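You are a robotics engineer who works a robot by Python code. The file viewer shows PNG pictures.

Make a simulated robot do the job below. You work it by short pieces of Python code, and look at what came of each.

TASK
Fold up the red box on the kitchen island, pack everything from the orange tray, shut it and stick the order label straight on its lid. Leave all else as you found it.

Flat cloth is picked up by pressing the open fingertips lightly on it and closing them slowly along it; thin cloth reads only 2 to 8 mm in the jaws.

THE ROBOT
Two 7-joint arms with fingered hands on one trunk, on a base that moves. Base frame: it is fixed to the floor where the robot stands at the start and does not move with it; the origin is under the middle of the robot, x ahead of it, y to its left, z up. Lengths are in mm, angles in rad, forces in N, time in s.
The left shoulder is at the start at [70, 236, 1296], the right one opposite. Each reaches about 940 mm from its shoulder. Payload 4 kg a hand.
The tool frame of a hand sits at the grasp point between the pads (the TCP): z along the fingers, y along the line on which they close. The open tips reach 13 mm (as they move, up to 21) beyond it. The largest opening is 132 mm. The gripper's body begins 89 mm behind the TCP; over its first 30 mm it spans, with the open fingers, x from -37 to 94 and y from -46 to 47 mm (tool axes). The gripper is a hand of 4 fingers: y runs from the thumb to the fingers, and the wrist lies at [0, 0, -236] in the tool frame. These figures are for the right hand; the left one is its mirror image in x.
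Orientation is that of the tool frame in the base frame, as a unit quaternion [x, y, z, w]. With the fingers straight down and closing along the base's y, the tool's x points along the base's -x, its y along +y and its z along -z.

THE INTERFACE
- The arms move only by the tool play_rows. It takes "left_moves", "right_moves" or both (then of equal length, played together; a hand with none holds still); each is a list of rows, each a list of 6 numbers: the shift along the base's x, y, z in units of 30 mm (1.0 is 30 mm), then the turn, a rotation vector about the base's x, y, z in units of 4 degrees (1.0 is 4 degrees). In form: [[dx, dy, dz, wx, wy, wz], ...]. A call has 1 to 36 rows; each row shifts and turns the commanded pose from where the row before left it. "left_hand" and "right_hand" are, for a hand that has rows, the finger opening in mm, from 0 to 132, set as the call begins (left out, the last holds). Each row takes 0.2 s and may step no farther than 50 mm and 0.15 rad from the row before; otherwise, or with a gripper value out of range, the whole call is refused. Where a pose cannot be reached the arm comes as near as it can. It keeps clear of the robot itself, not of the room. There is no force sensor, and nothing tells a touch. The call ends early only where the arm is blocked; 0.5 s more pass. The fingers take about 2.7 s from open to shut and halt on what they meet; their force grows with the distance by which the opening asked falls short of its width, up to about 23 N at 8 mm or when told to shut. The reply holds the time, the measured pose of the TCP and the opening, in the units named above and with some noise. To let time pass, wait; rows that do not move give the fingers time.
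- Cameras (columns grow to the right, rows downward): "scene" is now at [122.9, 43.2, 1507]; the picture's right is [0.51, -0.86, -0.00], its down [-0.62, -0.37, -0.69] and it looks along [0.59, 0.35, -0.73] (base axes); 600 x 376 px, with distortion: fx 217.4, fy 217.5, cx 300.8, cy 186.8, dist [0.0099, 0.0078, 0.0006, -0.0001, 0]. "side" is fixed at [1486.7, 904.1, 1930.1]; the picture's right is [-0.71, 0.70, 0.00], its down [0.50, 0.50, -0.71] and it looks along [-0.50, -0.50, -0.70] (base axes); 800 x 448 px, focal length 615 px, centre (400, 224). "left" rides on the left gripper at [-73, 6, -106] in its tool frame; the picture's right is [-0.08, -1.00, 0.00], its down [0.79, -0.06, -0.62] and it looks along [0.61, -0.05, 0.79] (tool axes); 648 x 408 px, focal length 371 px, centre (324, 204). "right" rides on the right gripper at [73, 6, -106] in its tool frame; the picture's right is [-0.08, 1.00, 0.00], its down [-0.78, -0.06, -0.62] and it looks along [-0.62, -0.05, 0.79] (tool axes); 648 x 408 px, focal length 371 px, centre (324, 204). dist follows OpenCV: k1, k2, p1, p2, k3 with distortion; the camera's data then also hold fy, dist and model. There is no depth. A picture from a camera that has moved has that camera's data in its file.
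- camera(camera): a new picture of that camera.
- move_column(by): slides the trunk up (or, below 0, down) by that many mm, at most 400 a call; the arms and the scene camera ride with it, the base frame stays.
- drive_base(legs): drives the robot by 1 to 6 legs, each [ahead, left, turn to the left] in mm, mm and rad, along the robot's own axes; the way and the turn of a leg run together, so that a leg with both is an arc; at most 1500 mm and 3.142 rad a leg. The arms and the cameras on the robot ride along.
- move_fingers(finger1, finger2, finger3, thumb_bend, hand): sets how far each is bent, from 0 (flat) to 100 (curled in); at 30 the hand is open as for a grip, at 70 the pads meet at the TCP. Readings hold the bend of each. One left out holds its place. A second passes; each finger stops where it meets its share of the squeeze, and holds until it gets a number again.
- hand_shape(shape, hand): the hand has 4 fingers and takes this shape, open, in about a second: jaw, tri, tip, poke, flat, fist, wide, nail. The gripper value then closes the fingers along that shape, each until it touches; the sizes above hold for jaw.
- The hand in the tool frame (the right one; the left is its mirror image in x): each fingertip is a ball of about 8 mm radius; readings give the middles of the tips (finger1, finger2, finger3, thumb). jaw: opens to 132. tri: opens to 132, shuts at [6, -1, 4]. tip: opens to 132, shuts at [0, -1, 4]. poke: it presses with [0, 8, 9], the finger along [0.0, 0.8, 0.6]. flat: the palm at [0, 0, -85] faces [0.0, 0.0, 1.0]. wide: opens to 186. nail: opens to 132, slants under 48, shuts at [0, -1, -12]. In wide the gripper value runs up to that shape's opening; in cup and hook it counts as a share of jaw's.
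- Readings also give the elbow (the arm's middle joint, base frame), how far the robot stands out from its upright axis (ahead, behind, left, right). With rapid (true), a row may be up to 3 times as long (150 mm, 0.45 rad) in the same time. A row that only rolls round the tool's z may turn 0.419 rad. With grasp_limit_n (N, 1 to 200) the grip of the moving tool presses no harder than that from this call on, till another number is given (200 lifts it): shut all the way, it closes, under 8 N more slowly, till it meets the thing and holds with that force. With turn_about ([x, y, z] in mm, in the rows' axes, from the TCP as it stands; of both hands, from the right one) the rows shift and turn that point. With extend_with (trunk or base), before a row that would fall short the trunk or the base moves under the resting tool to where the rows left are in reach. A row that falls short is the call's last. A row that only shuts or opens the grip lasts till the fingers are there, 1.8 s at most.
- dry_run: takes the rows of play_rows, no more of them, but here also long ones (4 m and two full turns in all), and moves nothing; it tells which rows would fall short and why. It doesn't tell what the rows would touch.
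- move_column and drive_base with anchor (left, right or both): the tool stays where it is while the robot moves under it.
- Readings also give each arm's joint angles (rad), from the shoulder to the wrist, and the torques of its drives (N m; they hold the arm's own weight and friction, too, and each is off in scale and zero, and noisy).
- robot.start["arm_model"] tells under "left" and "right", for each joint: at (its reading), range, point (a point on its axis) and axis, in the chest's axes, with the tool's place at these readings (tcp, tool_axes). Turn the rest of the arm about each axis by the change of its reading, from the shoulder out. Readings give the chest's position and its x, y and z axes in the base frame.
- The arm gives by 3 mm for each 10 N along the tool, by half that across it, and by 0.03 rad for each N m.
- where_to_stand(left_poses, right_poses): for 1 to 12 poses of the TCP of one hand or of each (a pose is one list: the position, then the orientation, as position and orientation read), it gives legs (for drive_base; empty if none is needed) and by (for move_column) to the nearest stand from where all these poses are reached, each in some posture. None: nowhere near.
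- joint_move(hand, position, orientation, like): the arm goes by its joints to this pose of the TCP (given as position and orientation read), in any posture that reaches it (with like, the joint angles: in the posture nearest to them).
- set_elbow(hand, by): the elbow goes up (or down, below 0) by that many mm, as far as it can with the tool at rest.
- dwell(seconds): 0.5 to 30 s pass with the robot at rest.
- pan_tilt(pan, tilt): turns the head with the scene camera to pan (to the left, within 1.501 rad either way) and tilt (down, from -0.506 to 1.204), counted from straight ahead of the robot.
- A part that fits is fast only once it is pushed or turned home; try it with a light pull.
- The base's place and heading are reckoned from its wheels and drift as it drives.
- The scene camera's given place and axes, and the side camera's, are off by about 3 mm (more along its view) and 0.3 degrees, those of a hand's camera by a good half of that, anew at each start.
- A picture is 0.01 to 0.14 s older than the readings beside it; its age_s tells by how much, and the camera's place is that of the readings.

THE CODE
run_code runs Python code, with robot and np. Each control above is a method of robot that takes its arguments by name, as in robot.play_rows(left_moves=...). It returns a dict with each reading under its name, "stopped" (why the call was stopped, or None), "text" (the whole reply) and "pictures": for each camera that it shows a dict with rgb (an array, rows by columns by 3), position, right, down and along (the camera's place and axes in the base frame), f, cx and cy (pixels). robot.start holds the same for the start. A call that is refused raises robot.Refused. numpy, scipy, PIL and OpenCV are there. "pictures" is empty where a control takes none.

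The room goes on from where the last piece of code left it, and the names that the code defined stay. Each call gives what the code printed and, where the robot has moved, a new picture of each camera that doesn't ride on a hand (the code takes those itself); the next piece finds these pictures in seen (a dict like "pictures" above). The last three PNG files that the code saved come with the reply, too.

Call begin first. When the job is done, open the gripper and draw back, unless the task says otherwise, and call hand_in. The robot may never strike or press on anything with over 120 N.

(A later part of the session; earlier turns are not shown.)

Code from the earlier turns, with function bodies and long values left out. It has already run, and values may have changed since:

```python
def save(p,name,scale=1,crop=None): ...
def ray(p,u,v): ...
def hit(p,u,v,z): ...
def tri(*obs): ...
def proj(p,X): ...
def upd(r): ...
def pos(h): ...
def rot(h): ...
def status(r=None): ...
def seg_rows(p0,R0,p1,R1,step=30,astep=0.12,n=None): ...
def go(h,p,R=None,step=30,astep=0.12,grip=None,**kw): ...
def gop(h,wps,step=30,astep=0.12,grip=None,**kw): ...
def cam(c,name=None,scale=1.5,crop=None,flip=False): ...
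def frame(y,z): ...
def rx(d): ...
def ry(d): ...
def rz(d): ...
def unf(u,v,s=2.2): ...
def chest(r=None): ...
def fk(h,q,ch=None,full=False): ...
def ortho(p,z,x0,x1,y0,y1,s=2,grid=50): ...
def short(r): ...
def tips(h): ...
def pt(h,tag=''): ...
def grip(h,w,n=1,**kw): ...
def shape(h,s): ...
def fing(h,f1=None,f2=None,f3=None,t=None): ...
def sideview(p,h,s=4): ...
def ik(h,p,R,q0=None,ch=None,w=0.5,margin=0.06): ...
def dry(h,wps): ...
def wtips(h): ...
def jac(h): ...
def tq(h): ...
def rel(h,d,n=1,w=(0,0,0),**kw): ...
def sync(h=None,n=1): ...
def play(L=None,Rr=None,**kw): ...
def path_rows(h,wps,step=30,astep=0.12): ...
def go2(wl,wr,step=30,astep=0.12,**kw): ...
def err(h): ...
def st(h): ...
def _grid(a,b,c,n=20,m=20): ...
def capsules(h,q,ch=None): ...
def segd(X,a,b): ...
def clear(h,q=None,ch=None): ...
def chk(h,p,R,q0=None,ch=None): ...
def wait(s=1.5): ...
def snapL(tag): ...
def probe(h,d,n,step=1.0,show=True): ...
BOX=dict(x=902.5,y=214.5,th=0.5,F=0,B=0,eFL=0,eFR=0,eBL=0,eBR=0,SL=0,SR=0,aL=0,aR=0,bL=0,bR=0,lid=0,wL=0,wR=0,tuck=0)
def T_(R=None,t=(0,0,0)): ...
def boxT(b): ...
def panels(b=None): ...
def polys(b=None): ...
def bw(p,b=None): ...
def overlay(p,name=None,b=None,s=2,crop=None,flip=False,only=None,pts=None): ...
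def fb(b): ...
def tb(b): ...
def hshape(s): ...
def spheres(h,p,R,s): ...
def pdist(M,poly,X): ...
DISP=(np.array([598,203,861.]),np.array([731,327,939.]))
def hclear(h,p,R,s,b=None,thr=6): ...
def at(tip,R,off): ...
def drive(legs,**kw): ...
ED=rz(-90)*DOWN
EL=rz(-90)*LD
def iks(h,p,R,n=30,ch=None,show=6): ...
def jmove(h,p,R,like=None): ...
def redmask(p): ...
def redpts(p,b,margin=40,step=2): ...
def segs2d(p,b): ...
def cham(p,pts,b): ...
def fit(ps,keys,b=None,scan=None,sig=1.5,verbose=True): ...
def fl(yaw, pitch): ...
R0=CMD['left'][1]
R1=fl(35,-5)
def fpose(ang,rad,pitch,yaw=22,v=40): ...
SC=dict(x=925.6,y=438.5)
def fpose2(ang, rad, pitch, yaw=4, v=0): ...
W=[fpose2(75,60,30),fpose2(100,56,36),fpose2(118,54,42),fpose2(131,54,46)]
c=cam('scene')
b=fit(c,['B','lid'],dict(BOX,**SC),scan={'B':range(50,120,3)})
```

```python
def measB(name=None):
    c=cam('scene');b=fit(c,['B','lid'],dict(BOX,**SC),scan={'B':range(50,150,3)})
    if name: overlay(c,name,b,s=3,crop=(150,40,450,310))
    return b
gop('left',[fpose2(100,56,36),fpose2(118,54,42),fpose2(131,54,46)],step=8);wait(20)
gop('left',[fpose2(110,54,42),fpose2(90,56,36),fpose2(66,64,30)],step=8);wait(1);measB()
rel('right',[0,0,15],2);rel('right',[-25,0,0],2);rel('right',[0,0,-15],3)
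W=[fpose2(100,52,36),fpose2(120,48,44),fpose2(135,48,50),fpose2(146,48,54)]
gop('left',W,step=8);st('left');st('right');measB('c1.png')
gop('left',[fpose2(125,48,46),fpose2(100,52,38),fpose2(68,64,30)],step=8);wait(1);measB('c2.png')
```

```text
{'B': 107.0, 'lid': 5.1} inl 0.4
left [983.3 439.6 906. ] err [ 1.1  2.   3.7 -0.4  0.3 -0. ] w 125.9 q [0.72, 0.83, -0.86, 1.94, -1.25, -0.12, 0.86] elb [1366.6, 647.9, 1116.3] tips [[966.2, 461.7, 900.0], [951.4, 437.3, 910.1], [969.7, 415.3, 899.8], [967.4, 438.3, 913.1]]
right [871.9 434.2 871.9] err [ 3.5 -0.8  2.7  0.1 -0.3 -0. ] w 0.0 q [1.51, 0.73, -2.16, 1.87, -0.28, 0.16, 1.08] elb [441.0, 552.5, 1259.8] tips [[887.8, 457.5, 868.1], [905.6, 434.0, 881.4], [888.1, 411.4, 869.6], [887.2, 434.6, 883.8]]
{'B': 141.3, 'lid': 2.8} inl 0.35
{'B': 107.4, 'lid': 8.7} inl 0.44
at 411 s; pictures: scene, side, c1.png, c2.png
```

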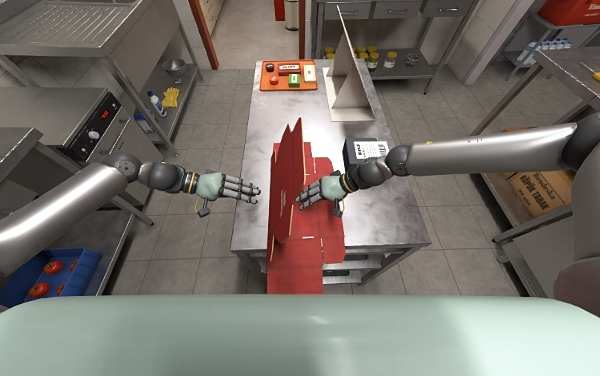

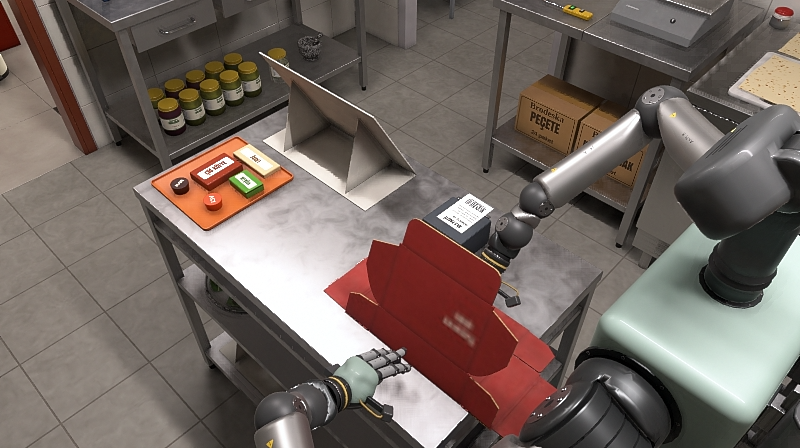

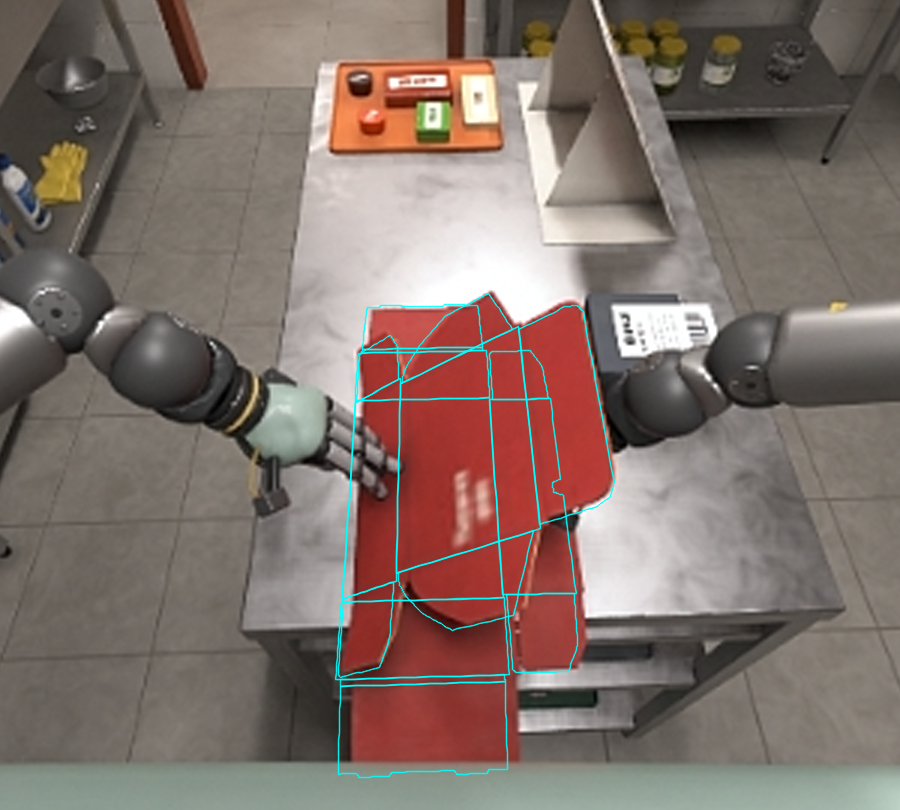

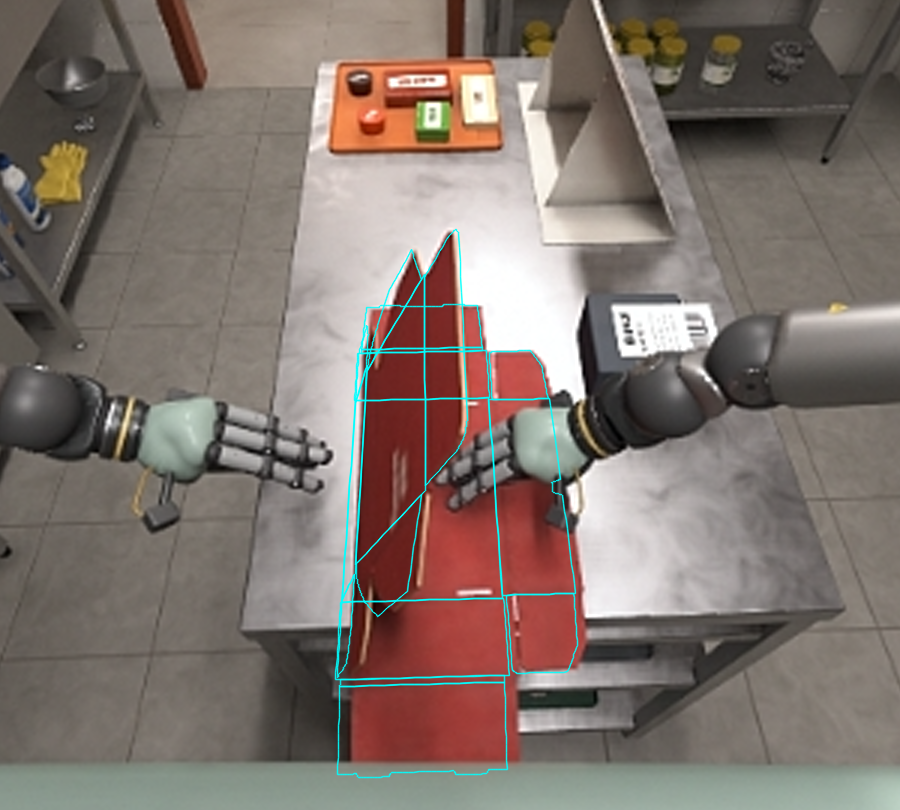

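```python
c=cam('scene');s=cam('side')
b=fit(c,['x','y','th','B','lid'],dict(BOX,x=918,y=438,th=3,B=110,lid=3));overlay(c,'c1.png',b,s=3,crop=(150,40,450,310))
b2=fit(s,['x','y','th','B','lid'],dict(b,y=b['y']+6));overlay(s,'s.png',b2,s=3,crop=(260,190,600,448))
wait(30)
c=cam('scene');b=fit(c,['x','y','th','B','lid'],b)
s=cam('side');b2=fit(s,['x','y','th','B','lid'],b2)
p=cam('right');overlay(p,'r.png',dict(b,x=b['x']-3.5,y=b['y']-3.5),flip=True)
```

```text
{'x': 917.5, 'y': 434.0, 'th': 2.5, 'B': 116.2, 'lid': -5.7} inl 0.63
{'x': 916.3, 'y': 441.3, 'th': 1.9, 'B': 119.0, 'lid': -11.0} inl 0.87
{'x': 917.6, 'y': 434.1, 'th': 2.5, 'B': 116.7, 'lid': -6.4} inl 0.57
{'x': 916.4, 'y': 441.4, 'th': 1.9, 'B': 119.0, 'lid': -11.0} inl 0.87
at 441 s; pictures: scene, side, c1.png, s.png, r.png
```

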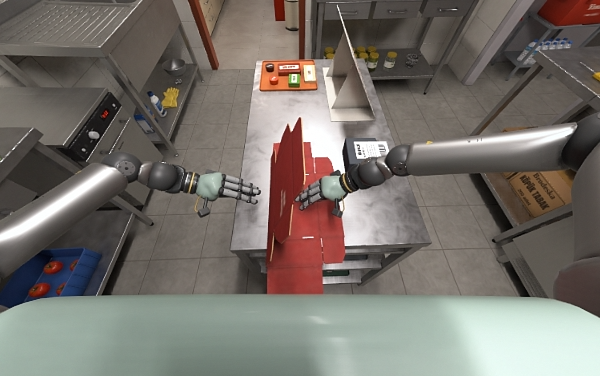

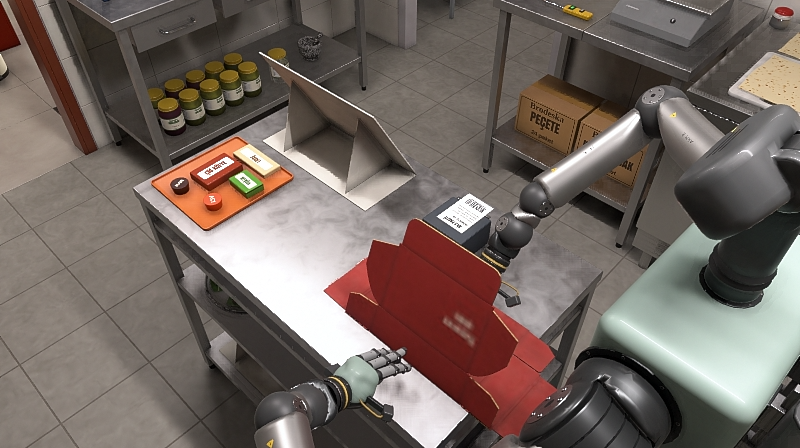

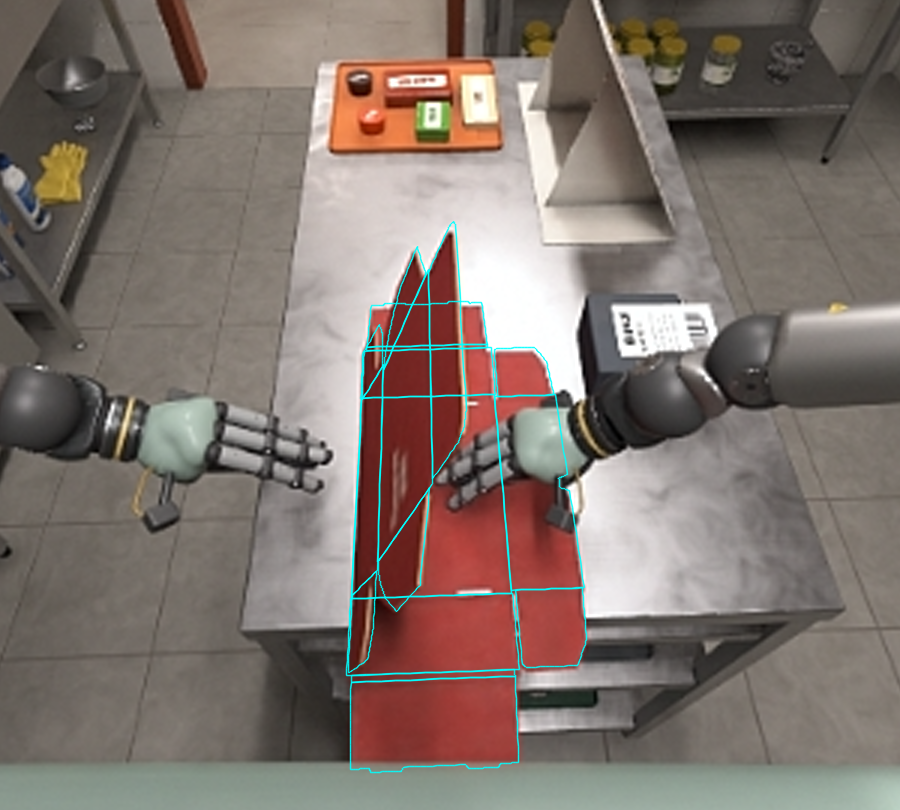

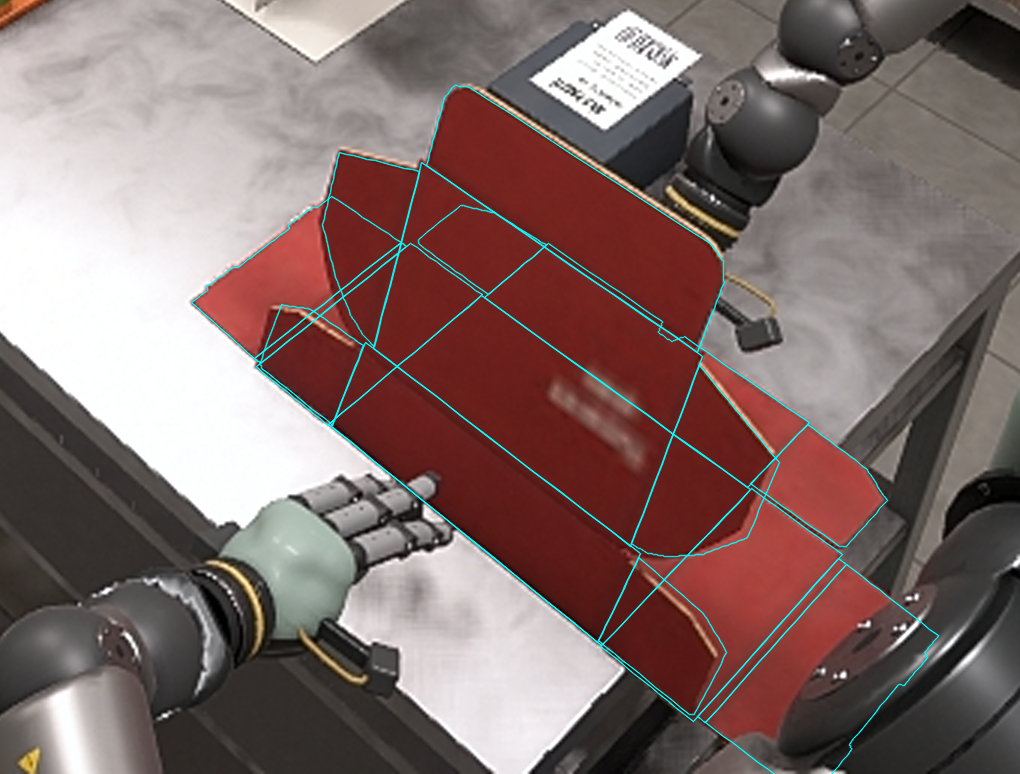

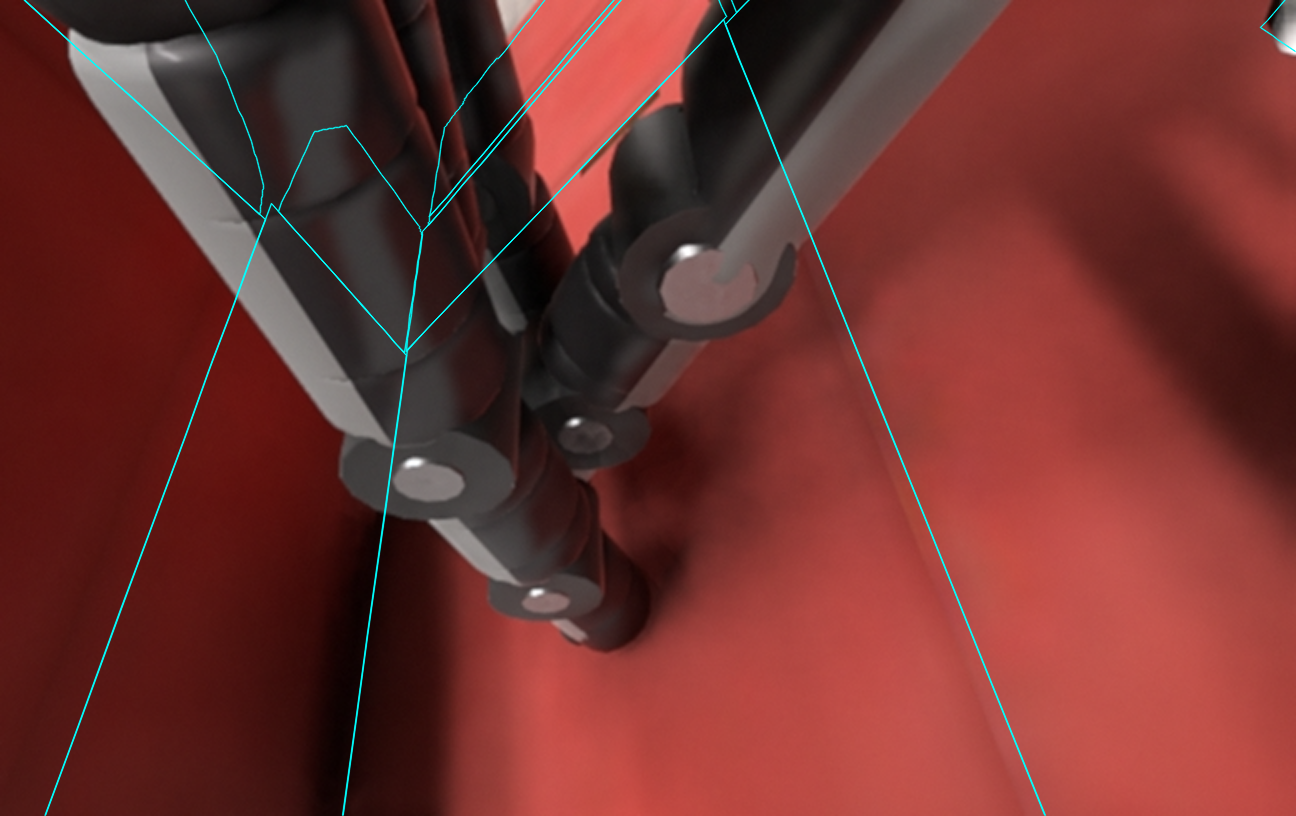

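```python
BOX.update(x=914,y=431,th=2.3,B=117.5,lid=-8)
go('left',[1200,480,1000],fl(10,30));shape('left','jaw');go('left',[1200,470,1150],fl(20,50))
q,_,_=ik('left',np.array([1120,450,1200.]),EL,[2.4,0.6,-2.1,2.0,-1.2,0.7,1.3]);print(q)
jmove('left',[1120,450,1200],EL,q)
def tuckpose(b,d=35,tilt=None):
    M=panels(b)['tuck'][0];p=(M@[69-d,0,0,1])[:3];a=(b['B']+b['lid']+b['tuck']-90) if tilt is None else tilt
    R=rz(b['th'])*ry(-a)*EL;return at(p,R,[0,0,4]),R
for bb in(BOX,dict(BOX,B=90,lid=-20),dict(BOX,B=68,lid=-25,tuck=-5)): chk('left',*tuckpose(bb));chk('left',*tuckpose(bb,tilt=(bb['B']+bb['lid']-90)*0.5))
```

```text
[ 2.6  0.7 -2.2  2.  -1.4  0.7  1.2]
left [1120.6  450.4 1200.4] err [ 0.6  0.4  0.4 -0.1  0.1 -0. ] w 131.2 q [2.56, 0.7, -2.16, 2.02, -1.36, 0.69, 1.16] elb [1325.9, 665.8, 1521.5] tips [[1046.8, 473.5, 1195.6], [1050.0, 450.4, 1192.4], [1046.5, 427.3, 1195.5], [1195.0, 450.1, 1197.2]]
left [ 895.8  430.3 1107.8] e 0.0 0.0 q [2.25, -0.17, -2.08, 1.56, -1.37, 0.71, 1.52] elb [1038.4  560.4 1496.2] clear sign/table (372, 302)
left [ 896.5  430.3 1108. ] e 0.0 0.0 q [2.23, 0.01, -2.01, 1.69, -1.27, 0.62, 1.6] elb [1099.6  550.3 1498.4] clear sign/table (380, 307)
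left [1059.4  436.8 1115.4] e 0.0 0.0 q [2.3, 0.89, -2.14, 2.09, -1.01, 0.51, 1.31] elb [1376.1  645.4 1443.6] clear sign/table (506, 310)
left [1058.7  436.8 1115.5] e 0.0 0.0 q [2.32, 0.74, -2.13, 2.07, -1.11, 0.5, 1.37] elb [1337.2  622.2 1471.3] clear sign/table (494, 315)
left [1163.6  441.  1057.9] e 0.0 0.0 q [2.18, 1.36, -2.37, 1.88, -0.76, 0.8, 0.77] elb [1458.4  747.7 1330.7] clear sign/table (617, 217)
left [1162.   441.  1059.1] e 0.0 0.0 q [2.31, 1.14, -2.33, 2.03, -1.04, 0.49, 0.95] elb [1428.8  698.6 1392.8] clear sign/table (582, 251)
at 451 s; pictures: scene, side
```

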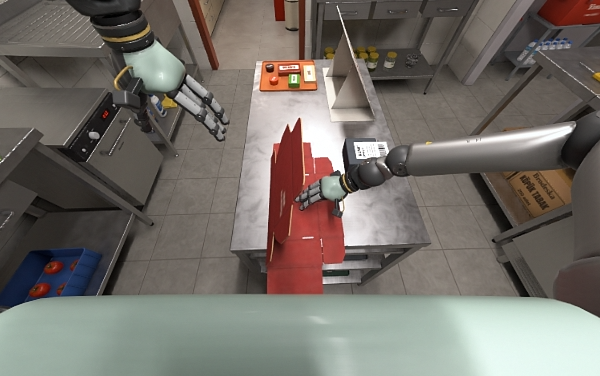

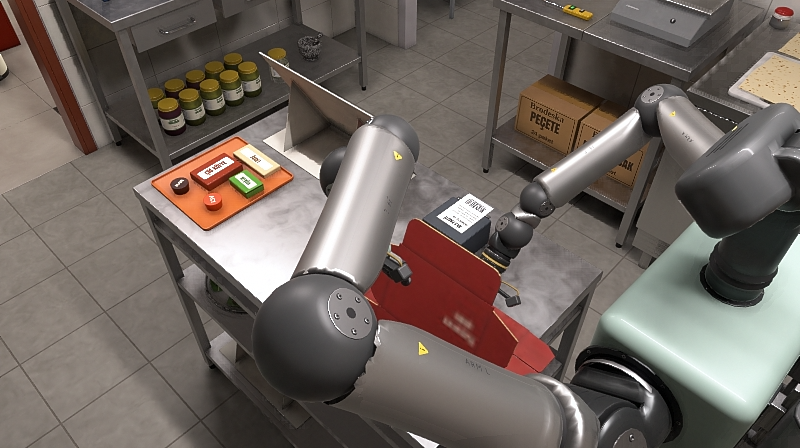

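```python
def tp(B,lid,tuck=0,d=35): return tuckpose(dict(BOX,B=B,lid=lid,tuck=tuck),d,tilt=(B+lid-90)*0.6)
p0,R0=tp(117.5,-8)
gop('left',[(p0+[-10,0,75],R0)],grip=60);wait(0.5)
go('left',p0,R0,step=12);grip('left',24,4);st('left')
cam('left','l.png',1.5,flip=True)
gop('left',[tp(105,-14),tp(92,-20),tp(78,-26,-3)],step=12);st('left');st('right')
def meas(keys,name=None,b=None,scan=None,crop=(130,40,450,310)):
    c=cam('scene');b=b or BOX;bb=fit(c,keys,dict(b,x=b['x']+OFF[0],y=b['y']+OFF[1]),scan=scan)
    if name: overlay(c,name,bb,s=3,crop=crop)
    return dict(bb,x=round(bb['x']-OFF[0],1),y=round(bb['y']-OFF[1],1))
OFF=(3.5,3.5)
b=meas(['B','lid'],'c1.png',dict(BOX,B=80,lid=-22))
```

```text
left [ 895.3  431.  1108.1] err [-1.1  0.7  0.2  0.2  0.1  0.1] w 26.0 q [2.31, -0.05, -2.1, 1.7, -1.17, 0.7, 1.64] elb [1082.2, 567.7, 1514.4] tips [[876.3, 453.4, 1099.5], [875.6, 429.9, 1098.4], [877.6, 407.4, 1099.2], [916.5, 431.8, 1109.0]]
left [1126.5  438.8 1083.9] err [-1.1 -0.8 -0.  -0.2  0.1  0.1] w 25.4 q [2.23, 1.1, -2.13, 2.08, -1.1, 0.48, 1.08] elb [1423.3, 684.6, 1394.4] tips [[1105.8, 461.0, 1086.9], [1106.4, 437.4, 1086.9], [1107.1, 415.1, 1087.3], [1144.5, 439.4, 1072.6]]
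right [873.1 436.  872.9] err [ 4.7  1.   3.7 -0.2 -0.5 -0.1] w 126.1 q [1.52, 0.72, -2.18, 1.87, -0.25, 0.16, 1.08] elb [445.6, 549.1, 1262.9] tips [[889.3, 459.7, 869.1], [906.7, 435.8, 882.5], [888.7, 413.6, 869.0], [888.3, 436.4, 884.8]]
{'B': 65.8, 'lid': -7.9} inl 0.43
at 464 s; pictures: scene, side, l.png, c1.png
```

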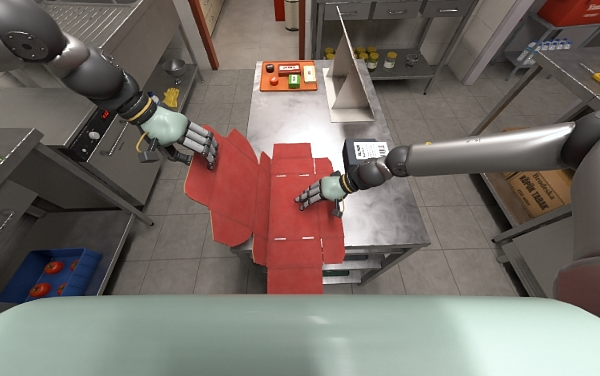

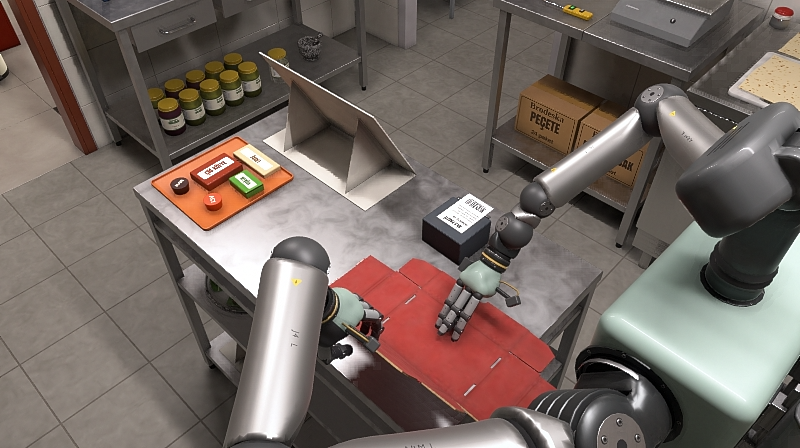

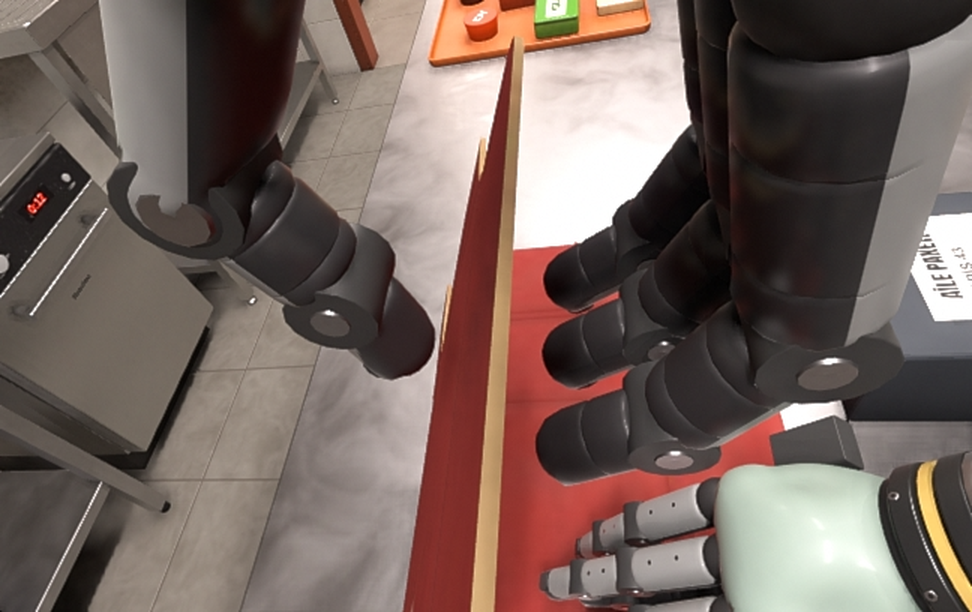

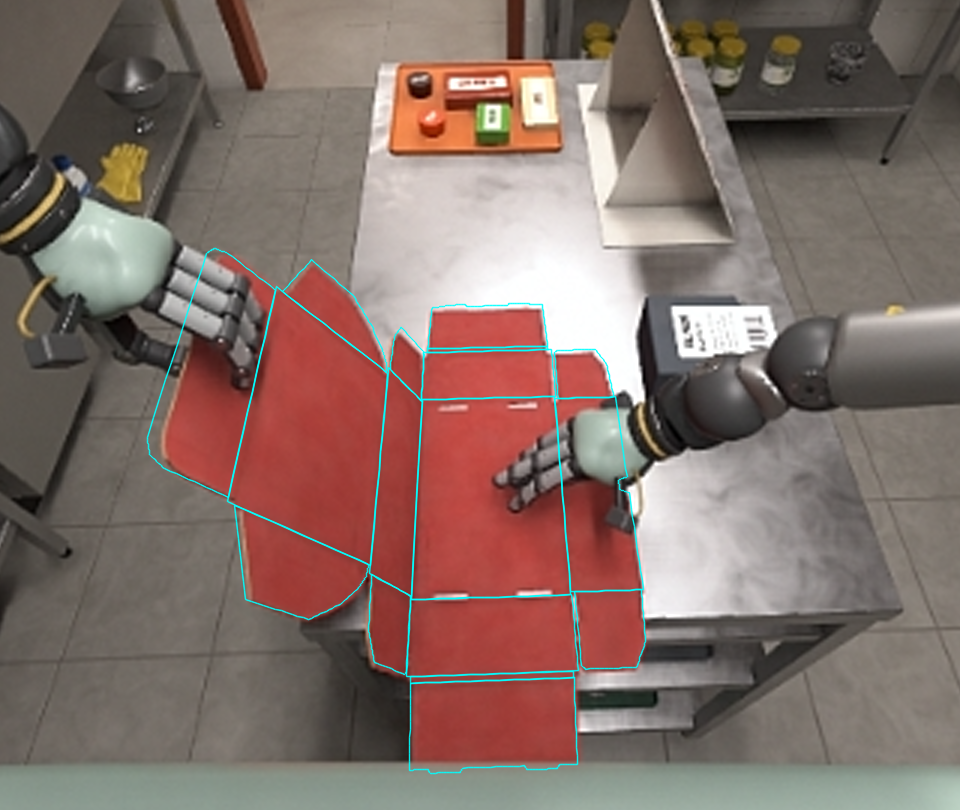

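```python
wait(2)
gop('left',[tp(80,-8),tp(98,-8)],step=12,grip=120);wait(1)
b=meas(['B','lid','tuck'],'c1.png',dict(BOX,B=95,lid=-8),scan={'B':range(70,120,2)})
p=cam('left');b2=fit(p,['B','lid','tuck'],b);overlay(p,'l.png',b2,flip=True)
```

```text
{'B': 84.5, 'lid': -1.8, 'tuck': 1.1} inl 0.44
{'B': 82.6, 'lid': -2.2, 'tuck': 7.7} inl 0.22
at 471 s; pictures: scene, side, c1.png, l.png
```

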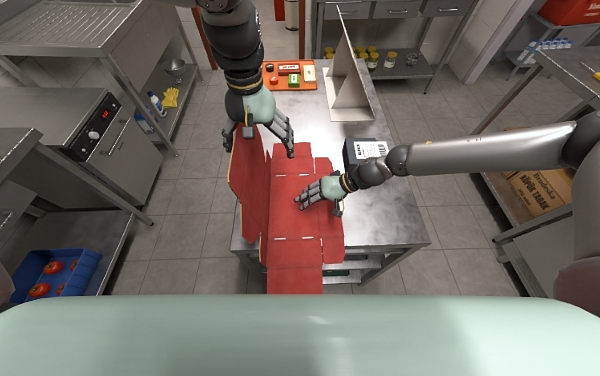

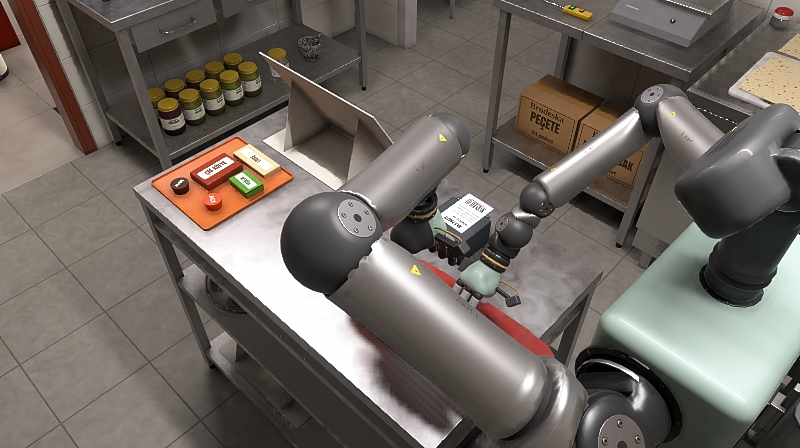

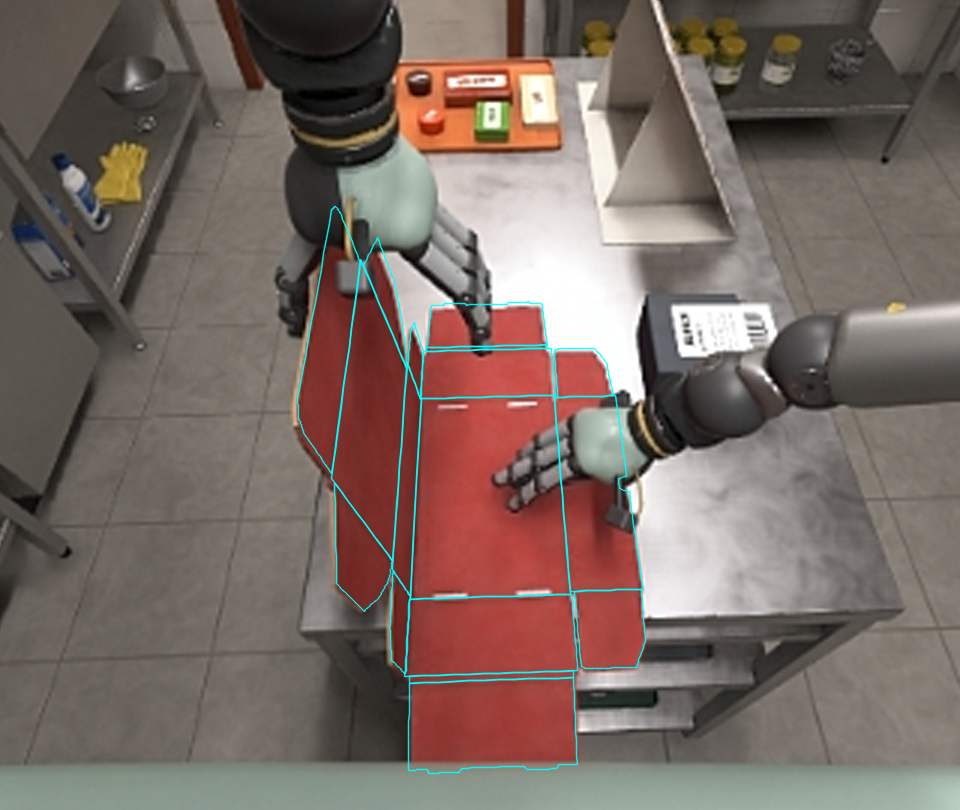

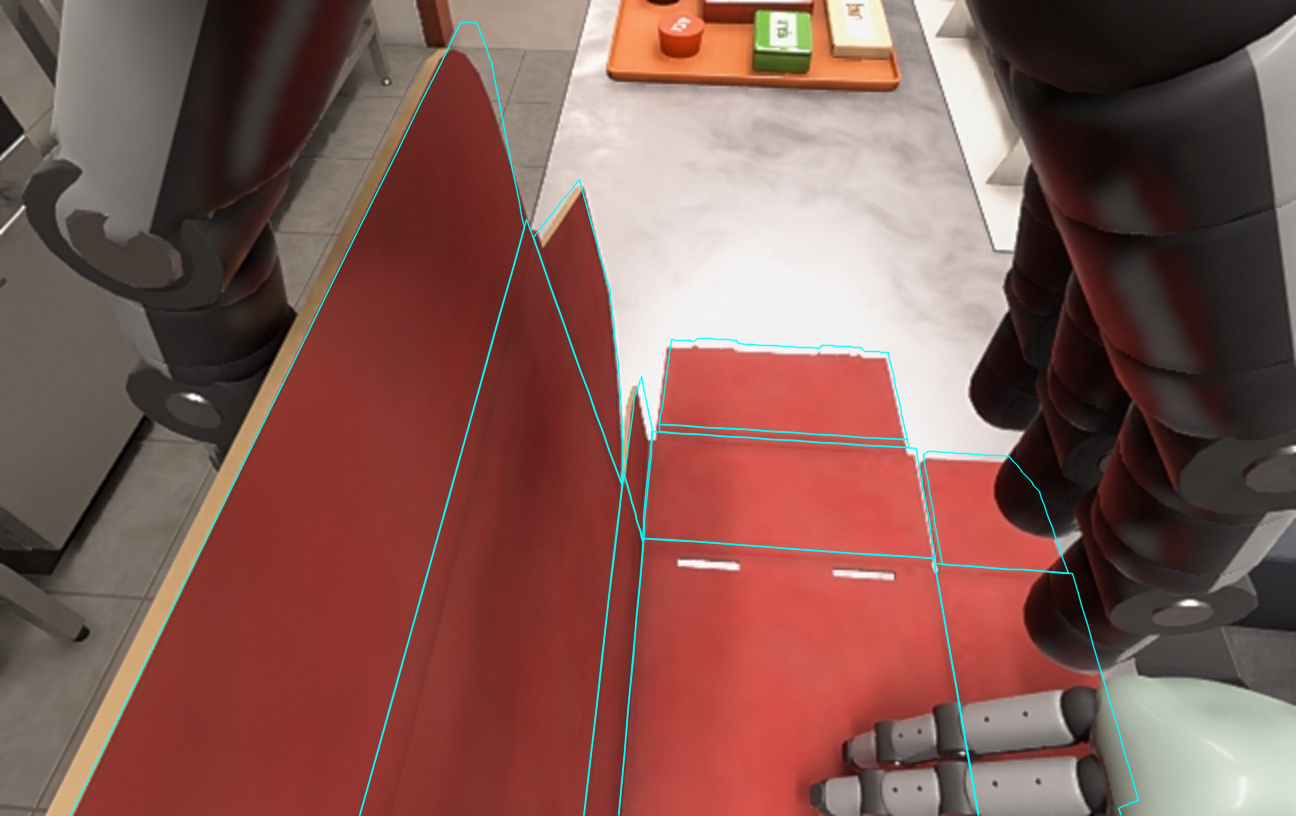

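```python
pt('left')
R=rz(2.3)*EL
go('left',[934,434,1120],R,step=8);wait(1)
b=meas(['B','lid'],None,dict(BOX,B=90,lid=-2),scan={'B':range(70,120,2)})
go('left',[1000,434,1120],R,step=12);wait(1)
b=meas(['x','y','th','B','lid'],'c1.png',dict(BOX,B=90,lid=-2),scan={'B':range(70,120,2)})
p=cam('left');b2=fit(p,['x','y','th','B','lid'],b);overlay(p,'l.png',b2,flip=True)
```

```text
jaw 120.8 [33.0, 33.0, 33.0, 34.0] [[-22.8, 68.2, 6.4], [0.3, 67.8, 6.0], [23.0, 68.4, 5.5], [0.2, -70.3, 3.5]]
{'B': 94.6, 'lid': -2.0} inl 0.5
{'x': 918.3, 'y': 439.1, 'th': 2.9, 'B': 89.0, 'lid': -0.2} inl 0.55
{'x': 918.9, 'y': 439.4, 'th': 2.1, 'B': 89.0, 'lid': 0.0} inl 0.23
at 477 s; pictures: scene, side, c1.png, l.png
```

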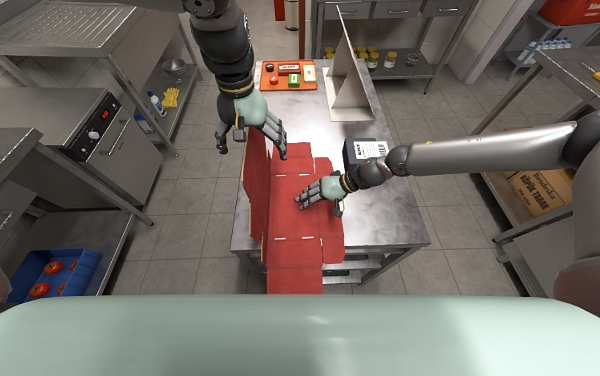

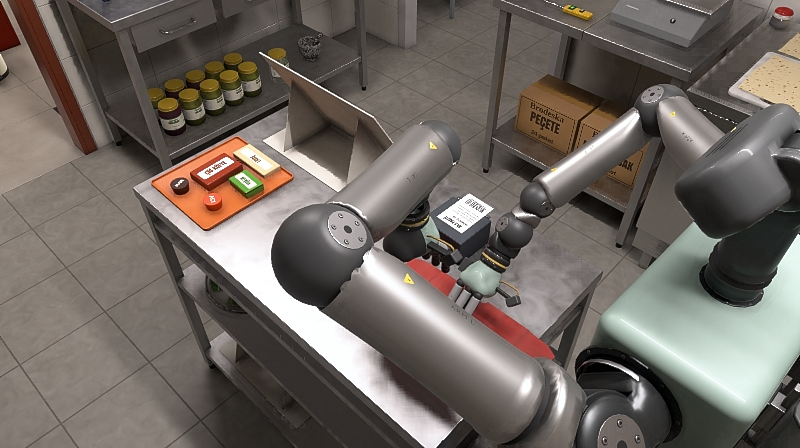

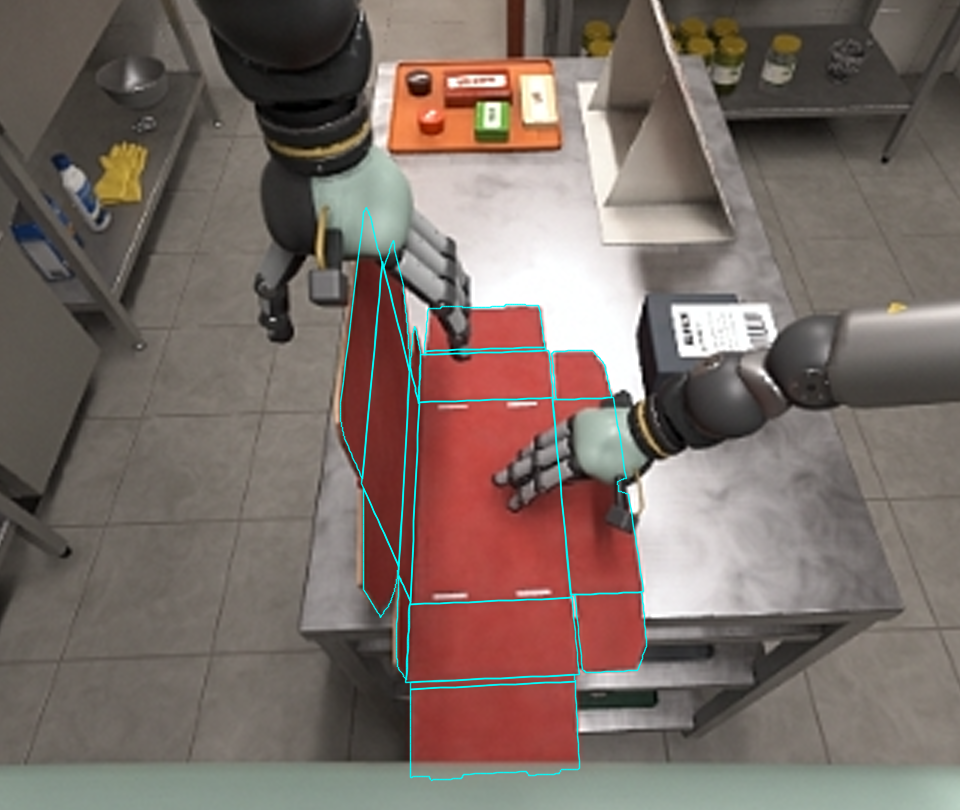

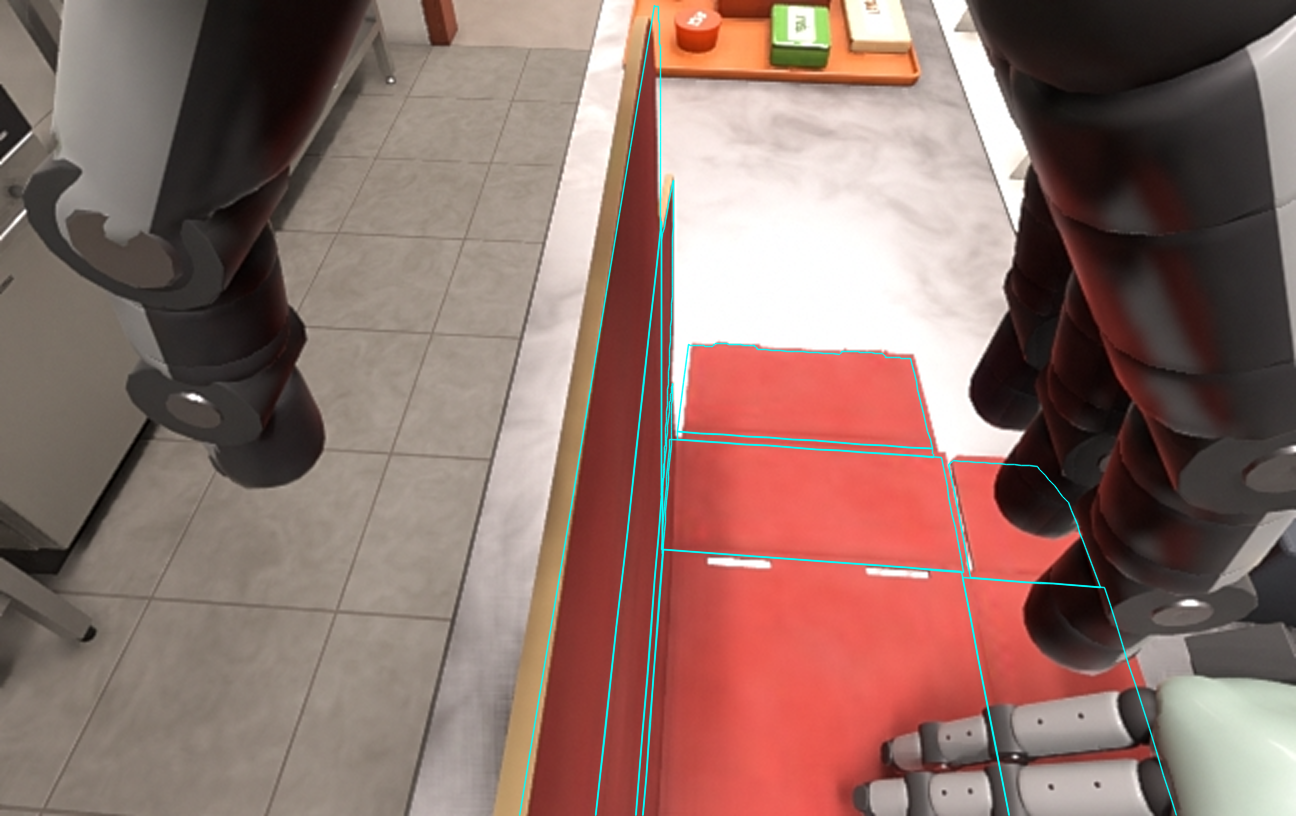

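```python
BOX.update(x=917.5,y=438,th=2.2,B=89,lid=0)
def dispclr(b):
    X=np.vstack([a+np.linspace(0,1,20)[:,None]*(c-a) for P in polys(b).values() for a,c in zip(P,np.roll(P,-1,0))])
    return round(float(np.linalg.norm(np.maximum(0,np.maximum(DISP[0]-X,X-DISP[1])),axis=1).min()))
KEY=[(917.5,438,2.2),(965,460,-10),(990,480,-25),(1000,482,-45),(995,478,-65),(970,462,-80),(940,450,-90)]
def tuckgrip(b,d=35,dz=0):
    M=panels(b)['tuck'][0];p=(M@[69-d,0,0,1])[:3]+[0,0,dz];R=rz(b['th'])*EL;return at(p,R,[0,0,4]),R
q=None
for (x,y,t),(x2,y2,t2) in zip(KEY,KEY[1:]+KEY[-1:]):
    bb=dict(BOX,x=x,y=y,th=t);print(dispclr(bb),dispclr(dict(BOX,x=(x+x2)/2,y=(y+y2)/2,th=(t+t2)/2)),end=' ');q=chk('left',*tuckgrip(bb),q)
go('left',*tuckgrip(BOX),step=10)
rel('right',[0,0,30],2);go('right',[720,500,1050],ED)
grip('left',0,12);wait(1);st('left');pt('left')
```

```text
38 51 left [1001.5  441.2 1127. ] e 0.0 0.0 q [2.27, 0.47, -1.98, 2.0, -1.25, 0.53, 1.51] elb [1255.4  577.4 1492.1] clear sign/table (453, 328)
59 58 left [1047.8  445.4 1127. ] e 0.0 0.0 q [2.31, 0.58, -2.04, 2.06, -1.26, 0.52, 1.22] elb [1291.6  598.8 1490.5] clear sign/table (483, 328)
63 47 left [1066.2  444.5 1127. ] e 0.0 0.0 q [2.34, 0.62, -2.09, 2.06, -1.25, 0.52, 0.92] elb [1302.9  608.4 1491.5] clear sign/table (494, 328)
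26 29 left [1059.4  422.6 1127. ] e 0.0 0.0 q [2.34, 0.56, -2.13, 1.98, -1.22, 0.54, 0.54] elb [1285.7  600.4 1497.4] clear sign/table (473, 328)
26 8 left [1030.5  401.8 1127. ] e 0.0 0.0 q [2.33, 0.45, -2.15, 1.89, -1.17, 0.57, 0.21] elb [1251.8  586.  1504.9] clear sign/table (440, 328)
15 32 left [ 984.6  379.2 1127. ] e 0.0 0.0 q [2.31, 0.31, -2.16, 1.75, -1.11, 0.62, -0.02] elb [1203.2  569.  1508.9] clear sign/table (394, 328)
44 44 left [ 940.   365.9 1127. ] e 0.0 0.0 q [2.29, 0.18, -2.16, 1.64, -1.08, 0.67, -0.16] elb [1158.9  559.  1508.9] clear sign/table (359, 328)
left [1000.9  440.5 1127.4] err [-0.6 -0.7  0.4  0.2  0.2  0.2] w 1.1 q [2.27, 0.47, -1.97, 2.0, -1.25, 0.53, 1.53] elb [1258.3, 580.3, 1492.8] tips [[996.8, 463.8, 1122.4], [998.2, 440.7, 1122.0], [998.2, 417.8, 1122.9], [1013.1, 441.2, 1124.4]]
 jaw 1.1 [72.0, 72.0, 72.0, 68.0] [[-23.4, 3.1, 5.1], [-0.3, 2.7, 5.4], [22.6, 3.6, 4.4], [-0.2, -12.2, 3.0]]
at 490 s; pictures: scene, side
```

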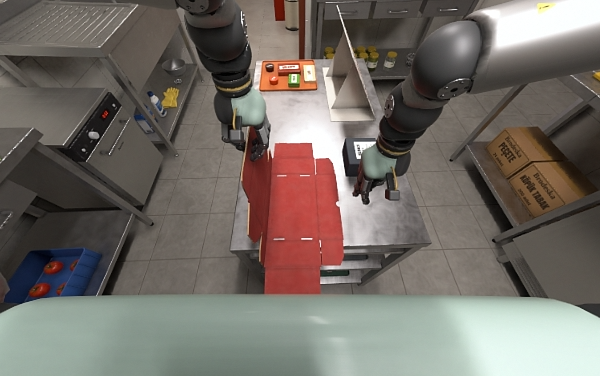

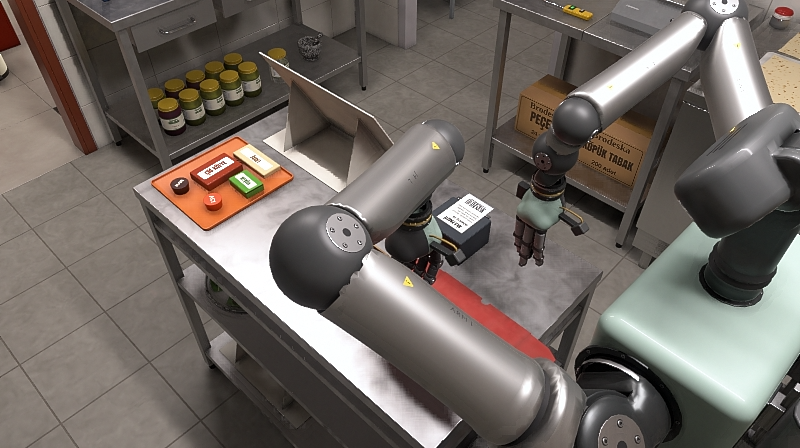

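```python
go('right',[640,520,1080],ED)
KEY=[(965,460,-10),(995,482,-25),(1008,490,-45),(1008,490,-65),(995,480,-80),(975,468,-90),(940,450,-90)]
W=[tuckgrip(BOX,dz=4)]+[tuckgrip(dict(BOX,x=x,y=y,th=t),dz=4) for x,y,t in KEY]
gop('left',W[:3],step=8,astep=0.05);st('left')
b=meas(['x','y','th','B'],'c1.png',dict(BOX,x=995,y=482,th=-25))
print(dispclr(b))
```

```text
left [1069.7  445.7 1130.2] err [-1.5 -0.8 -0.8  0.3  0.   0.2] w 1.1 q [2.35, 0.63, -2.08, 2.07, -1.27, 0.54, 0.92] elb [1306.2, 614.2, 1495.2] tips [[1076.7, 468.3, 1125.2], [1067.4, 447.1, 1124.8], [1056.9, 426.7, 1125.7], [1080.9, 440.8, 1127.2]]
{'x': 1001.5, 'y': 481.4, 'th': -26.0, 'B': 89.8} inl 0.55
69
at 494 s; pictures: scene, side, c1.png
```

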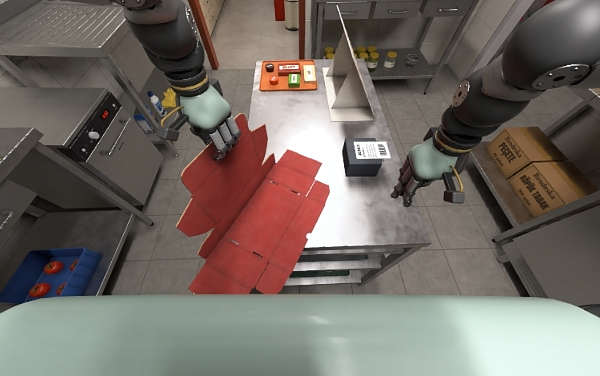

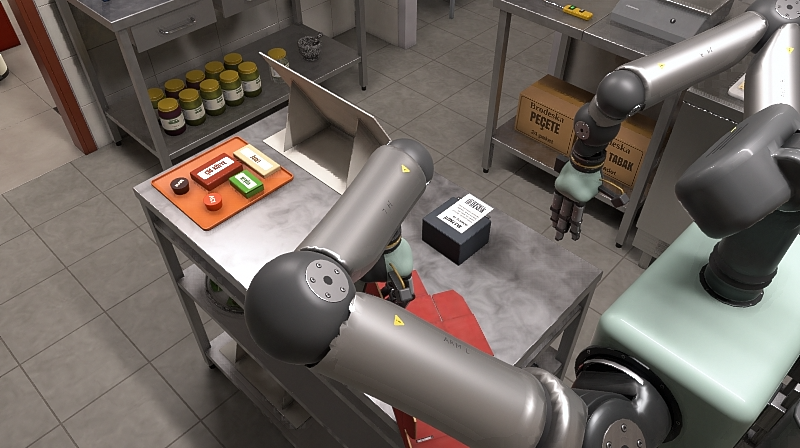

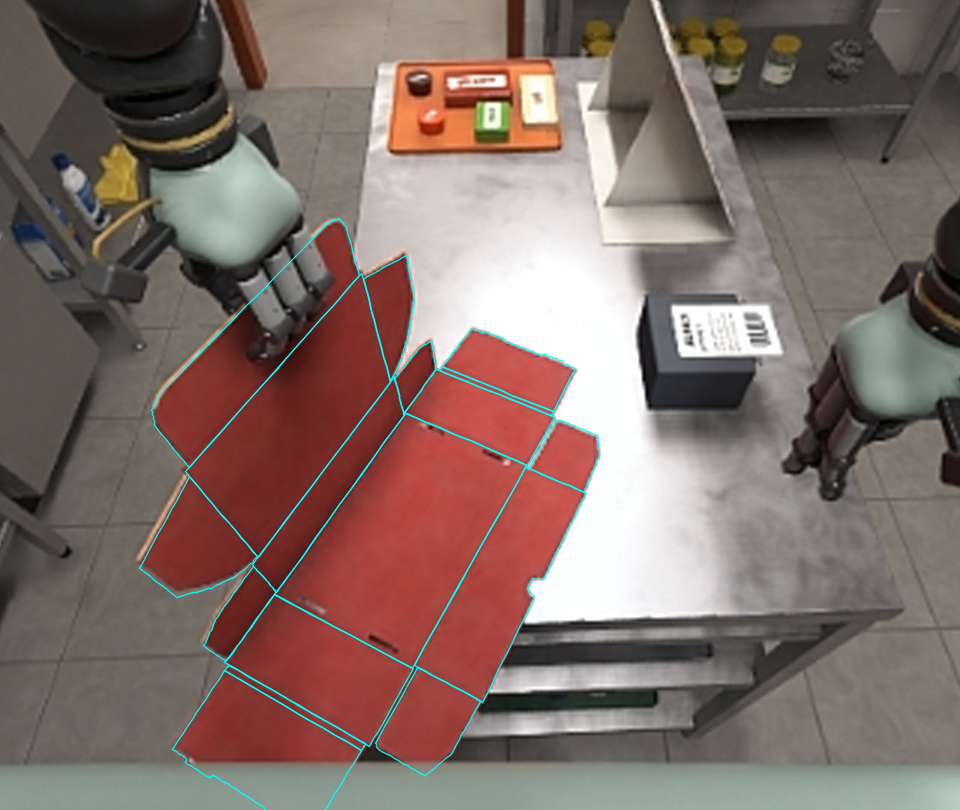

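```python
W[-1]=tuckgrip(dict(BOX,x=935,y=470,th=-89),dz=4)
gop('left',W[3:5],step=8,astep=0.05)
b=meas(['x','y','th','B'],None,dict(BOX,x=1010,y=488,th=-66));print(dispclr(b))
gop('left',W[5:],step=8,astep=0.05);rel('left',[0,0,-4],2)
grip('left',50,6);rel('left',[0,0,80],4)
go('left',[1120,520,1200],EL)
b=meas(['x','y','th','B','lid'],'c1.png',dict(BOX,x=935,y=468,th=-90))
```

```text
{'x': 1011.4, 'y': 482.5, 'th': -66.1, 'B': 89.9} inl 0.68
37
{'x': 938.9, 'y': 460.8, 'th': -91.0, 'B': 87.1, 'lid': 3.5} inl 0.76
at 510 s; pictures: scene, side, c1.png
```

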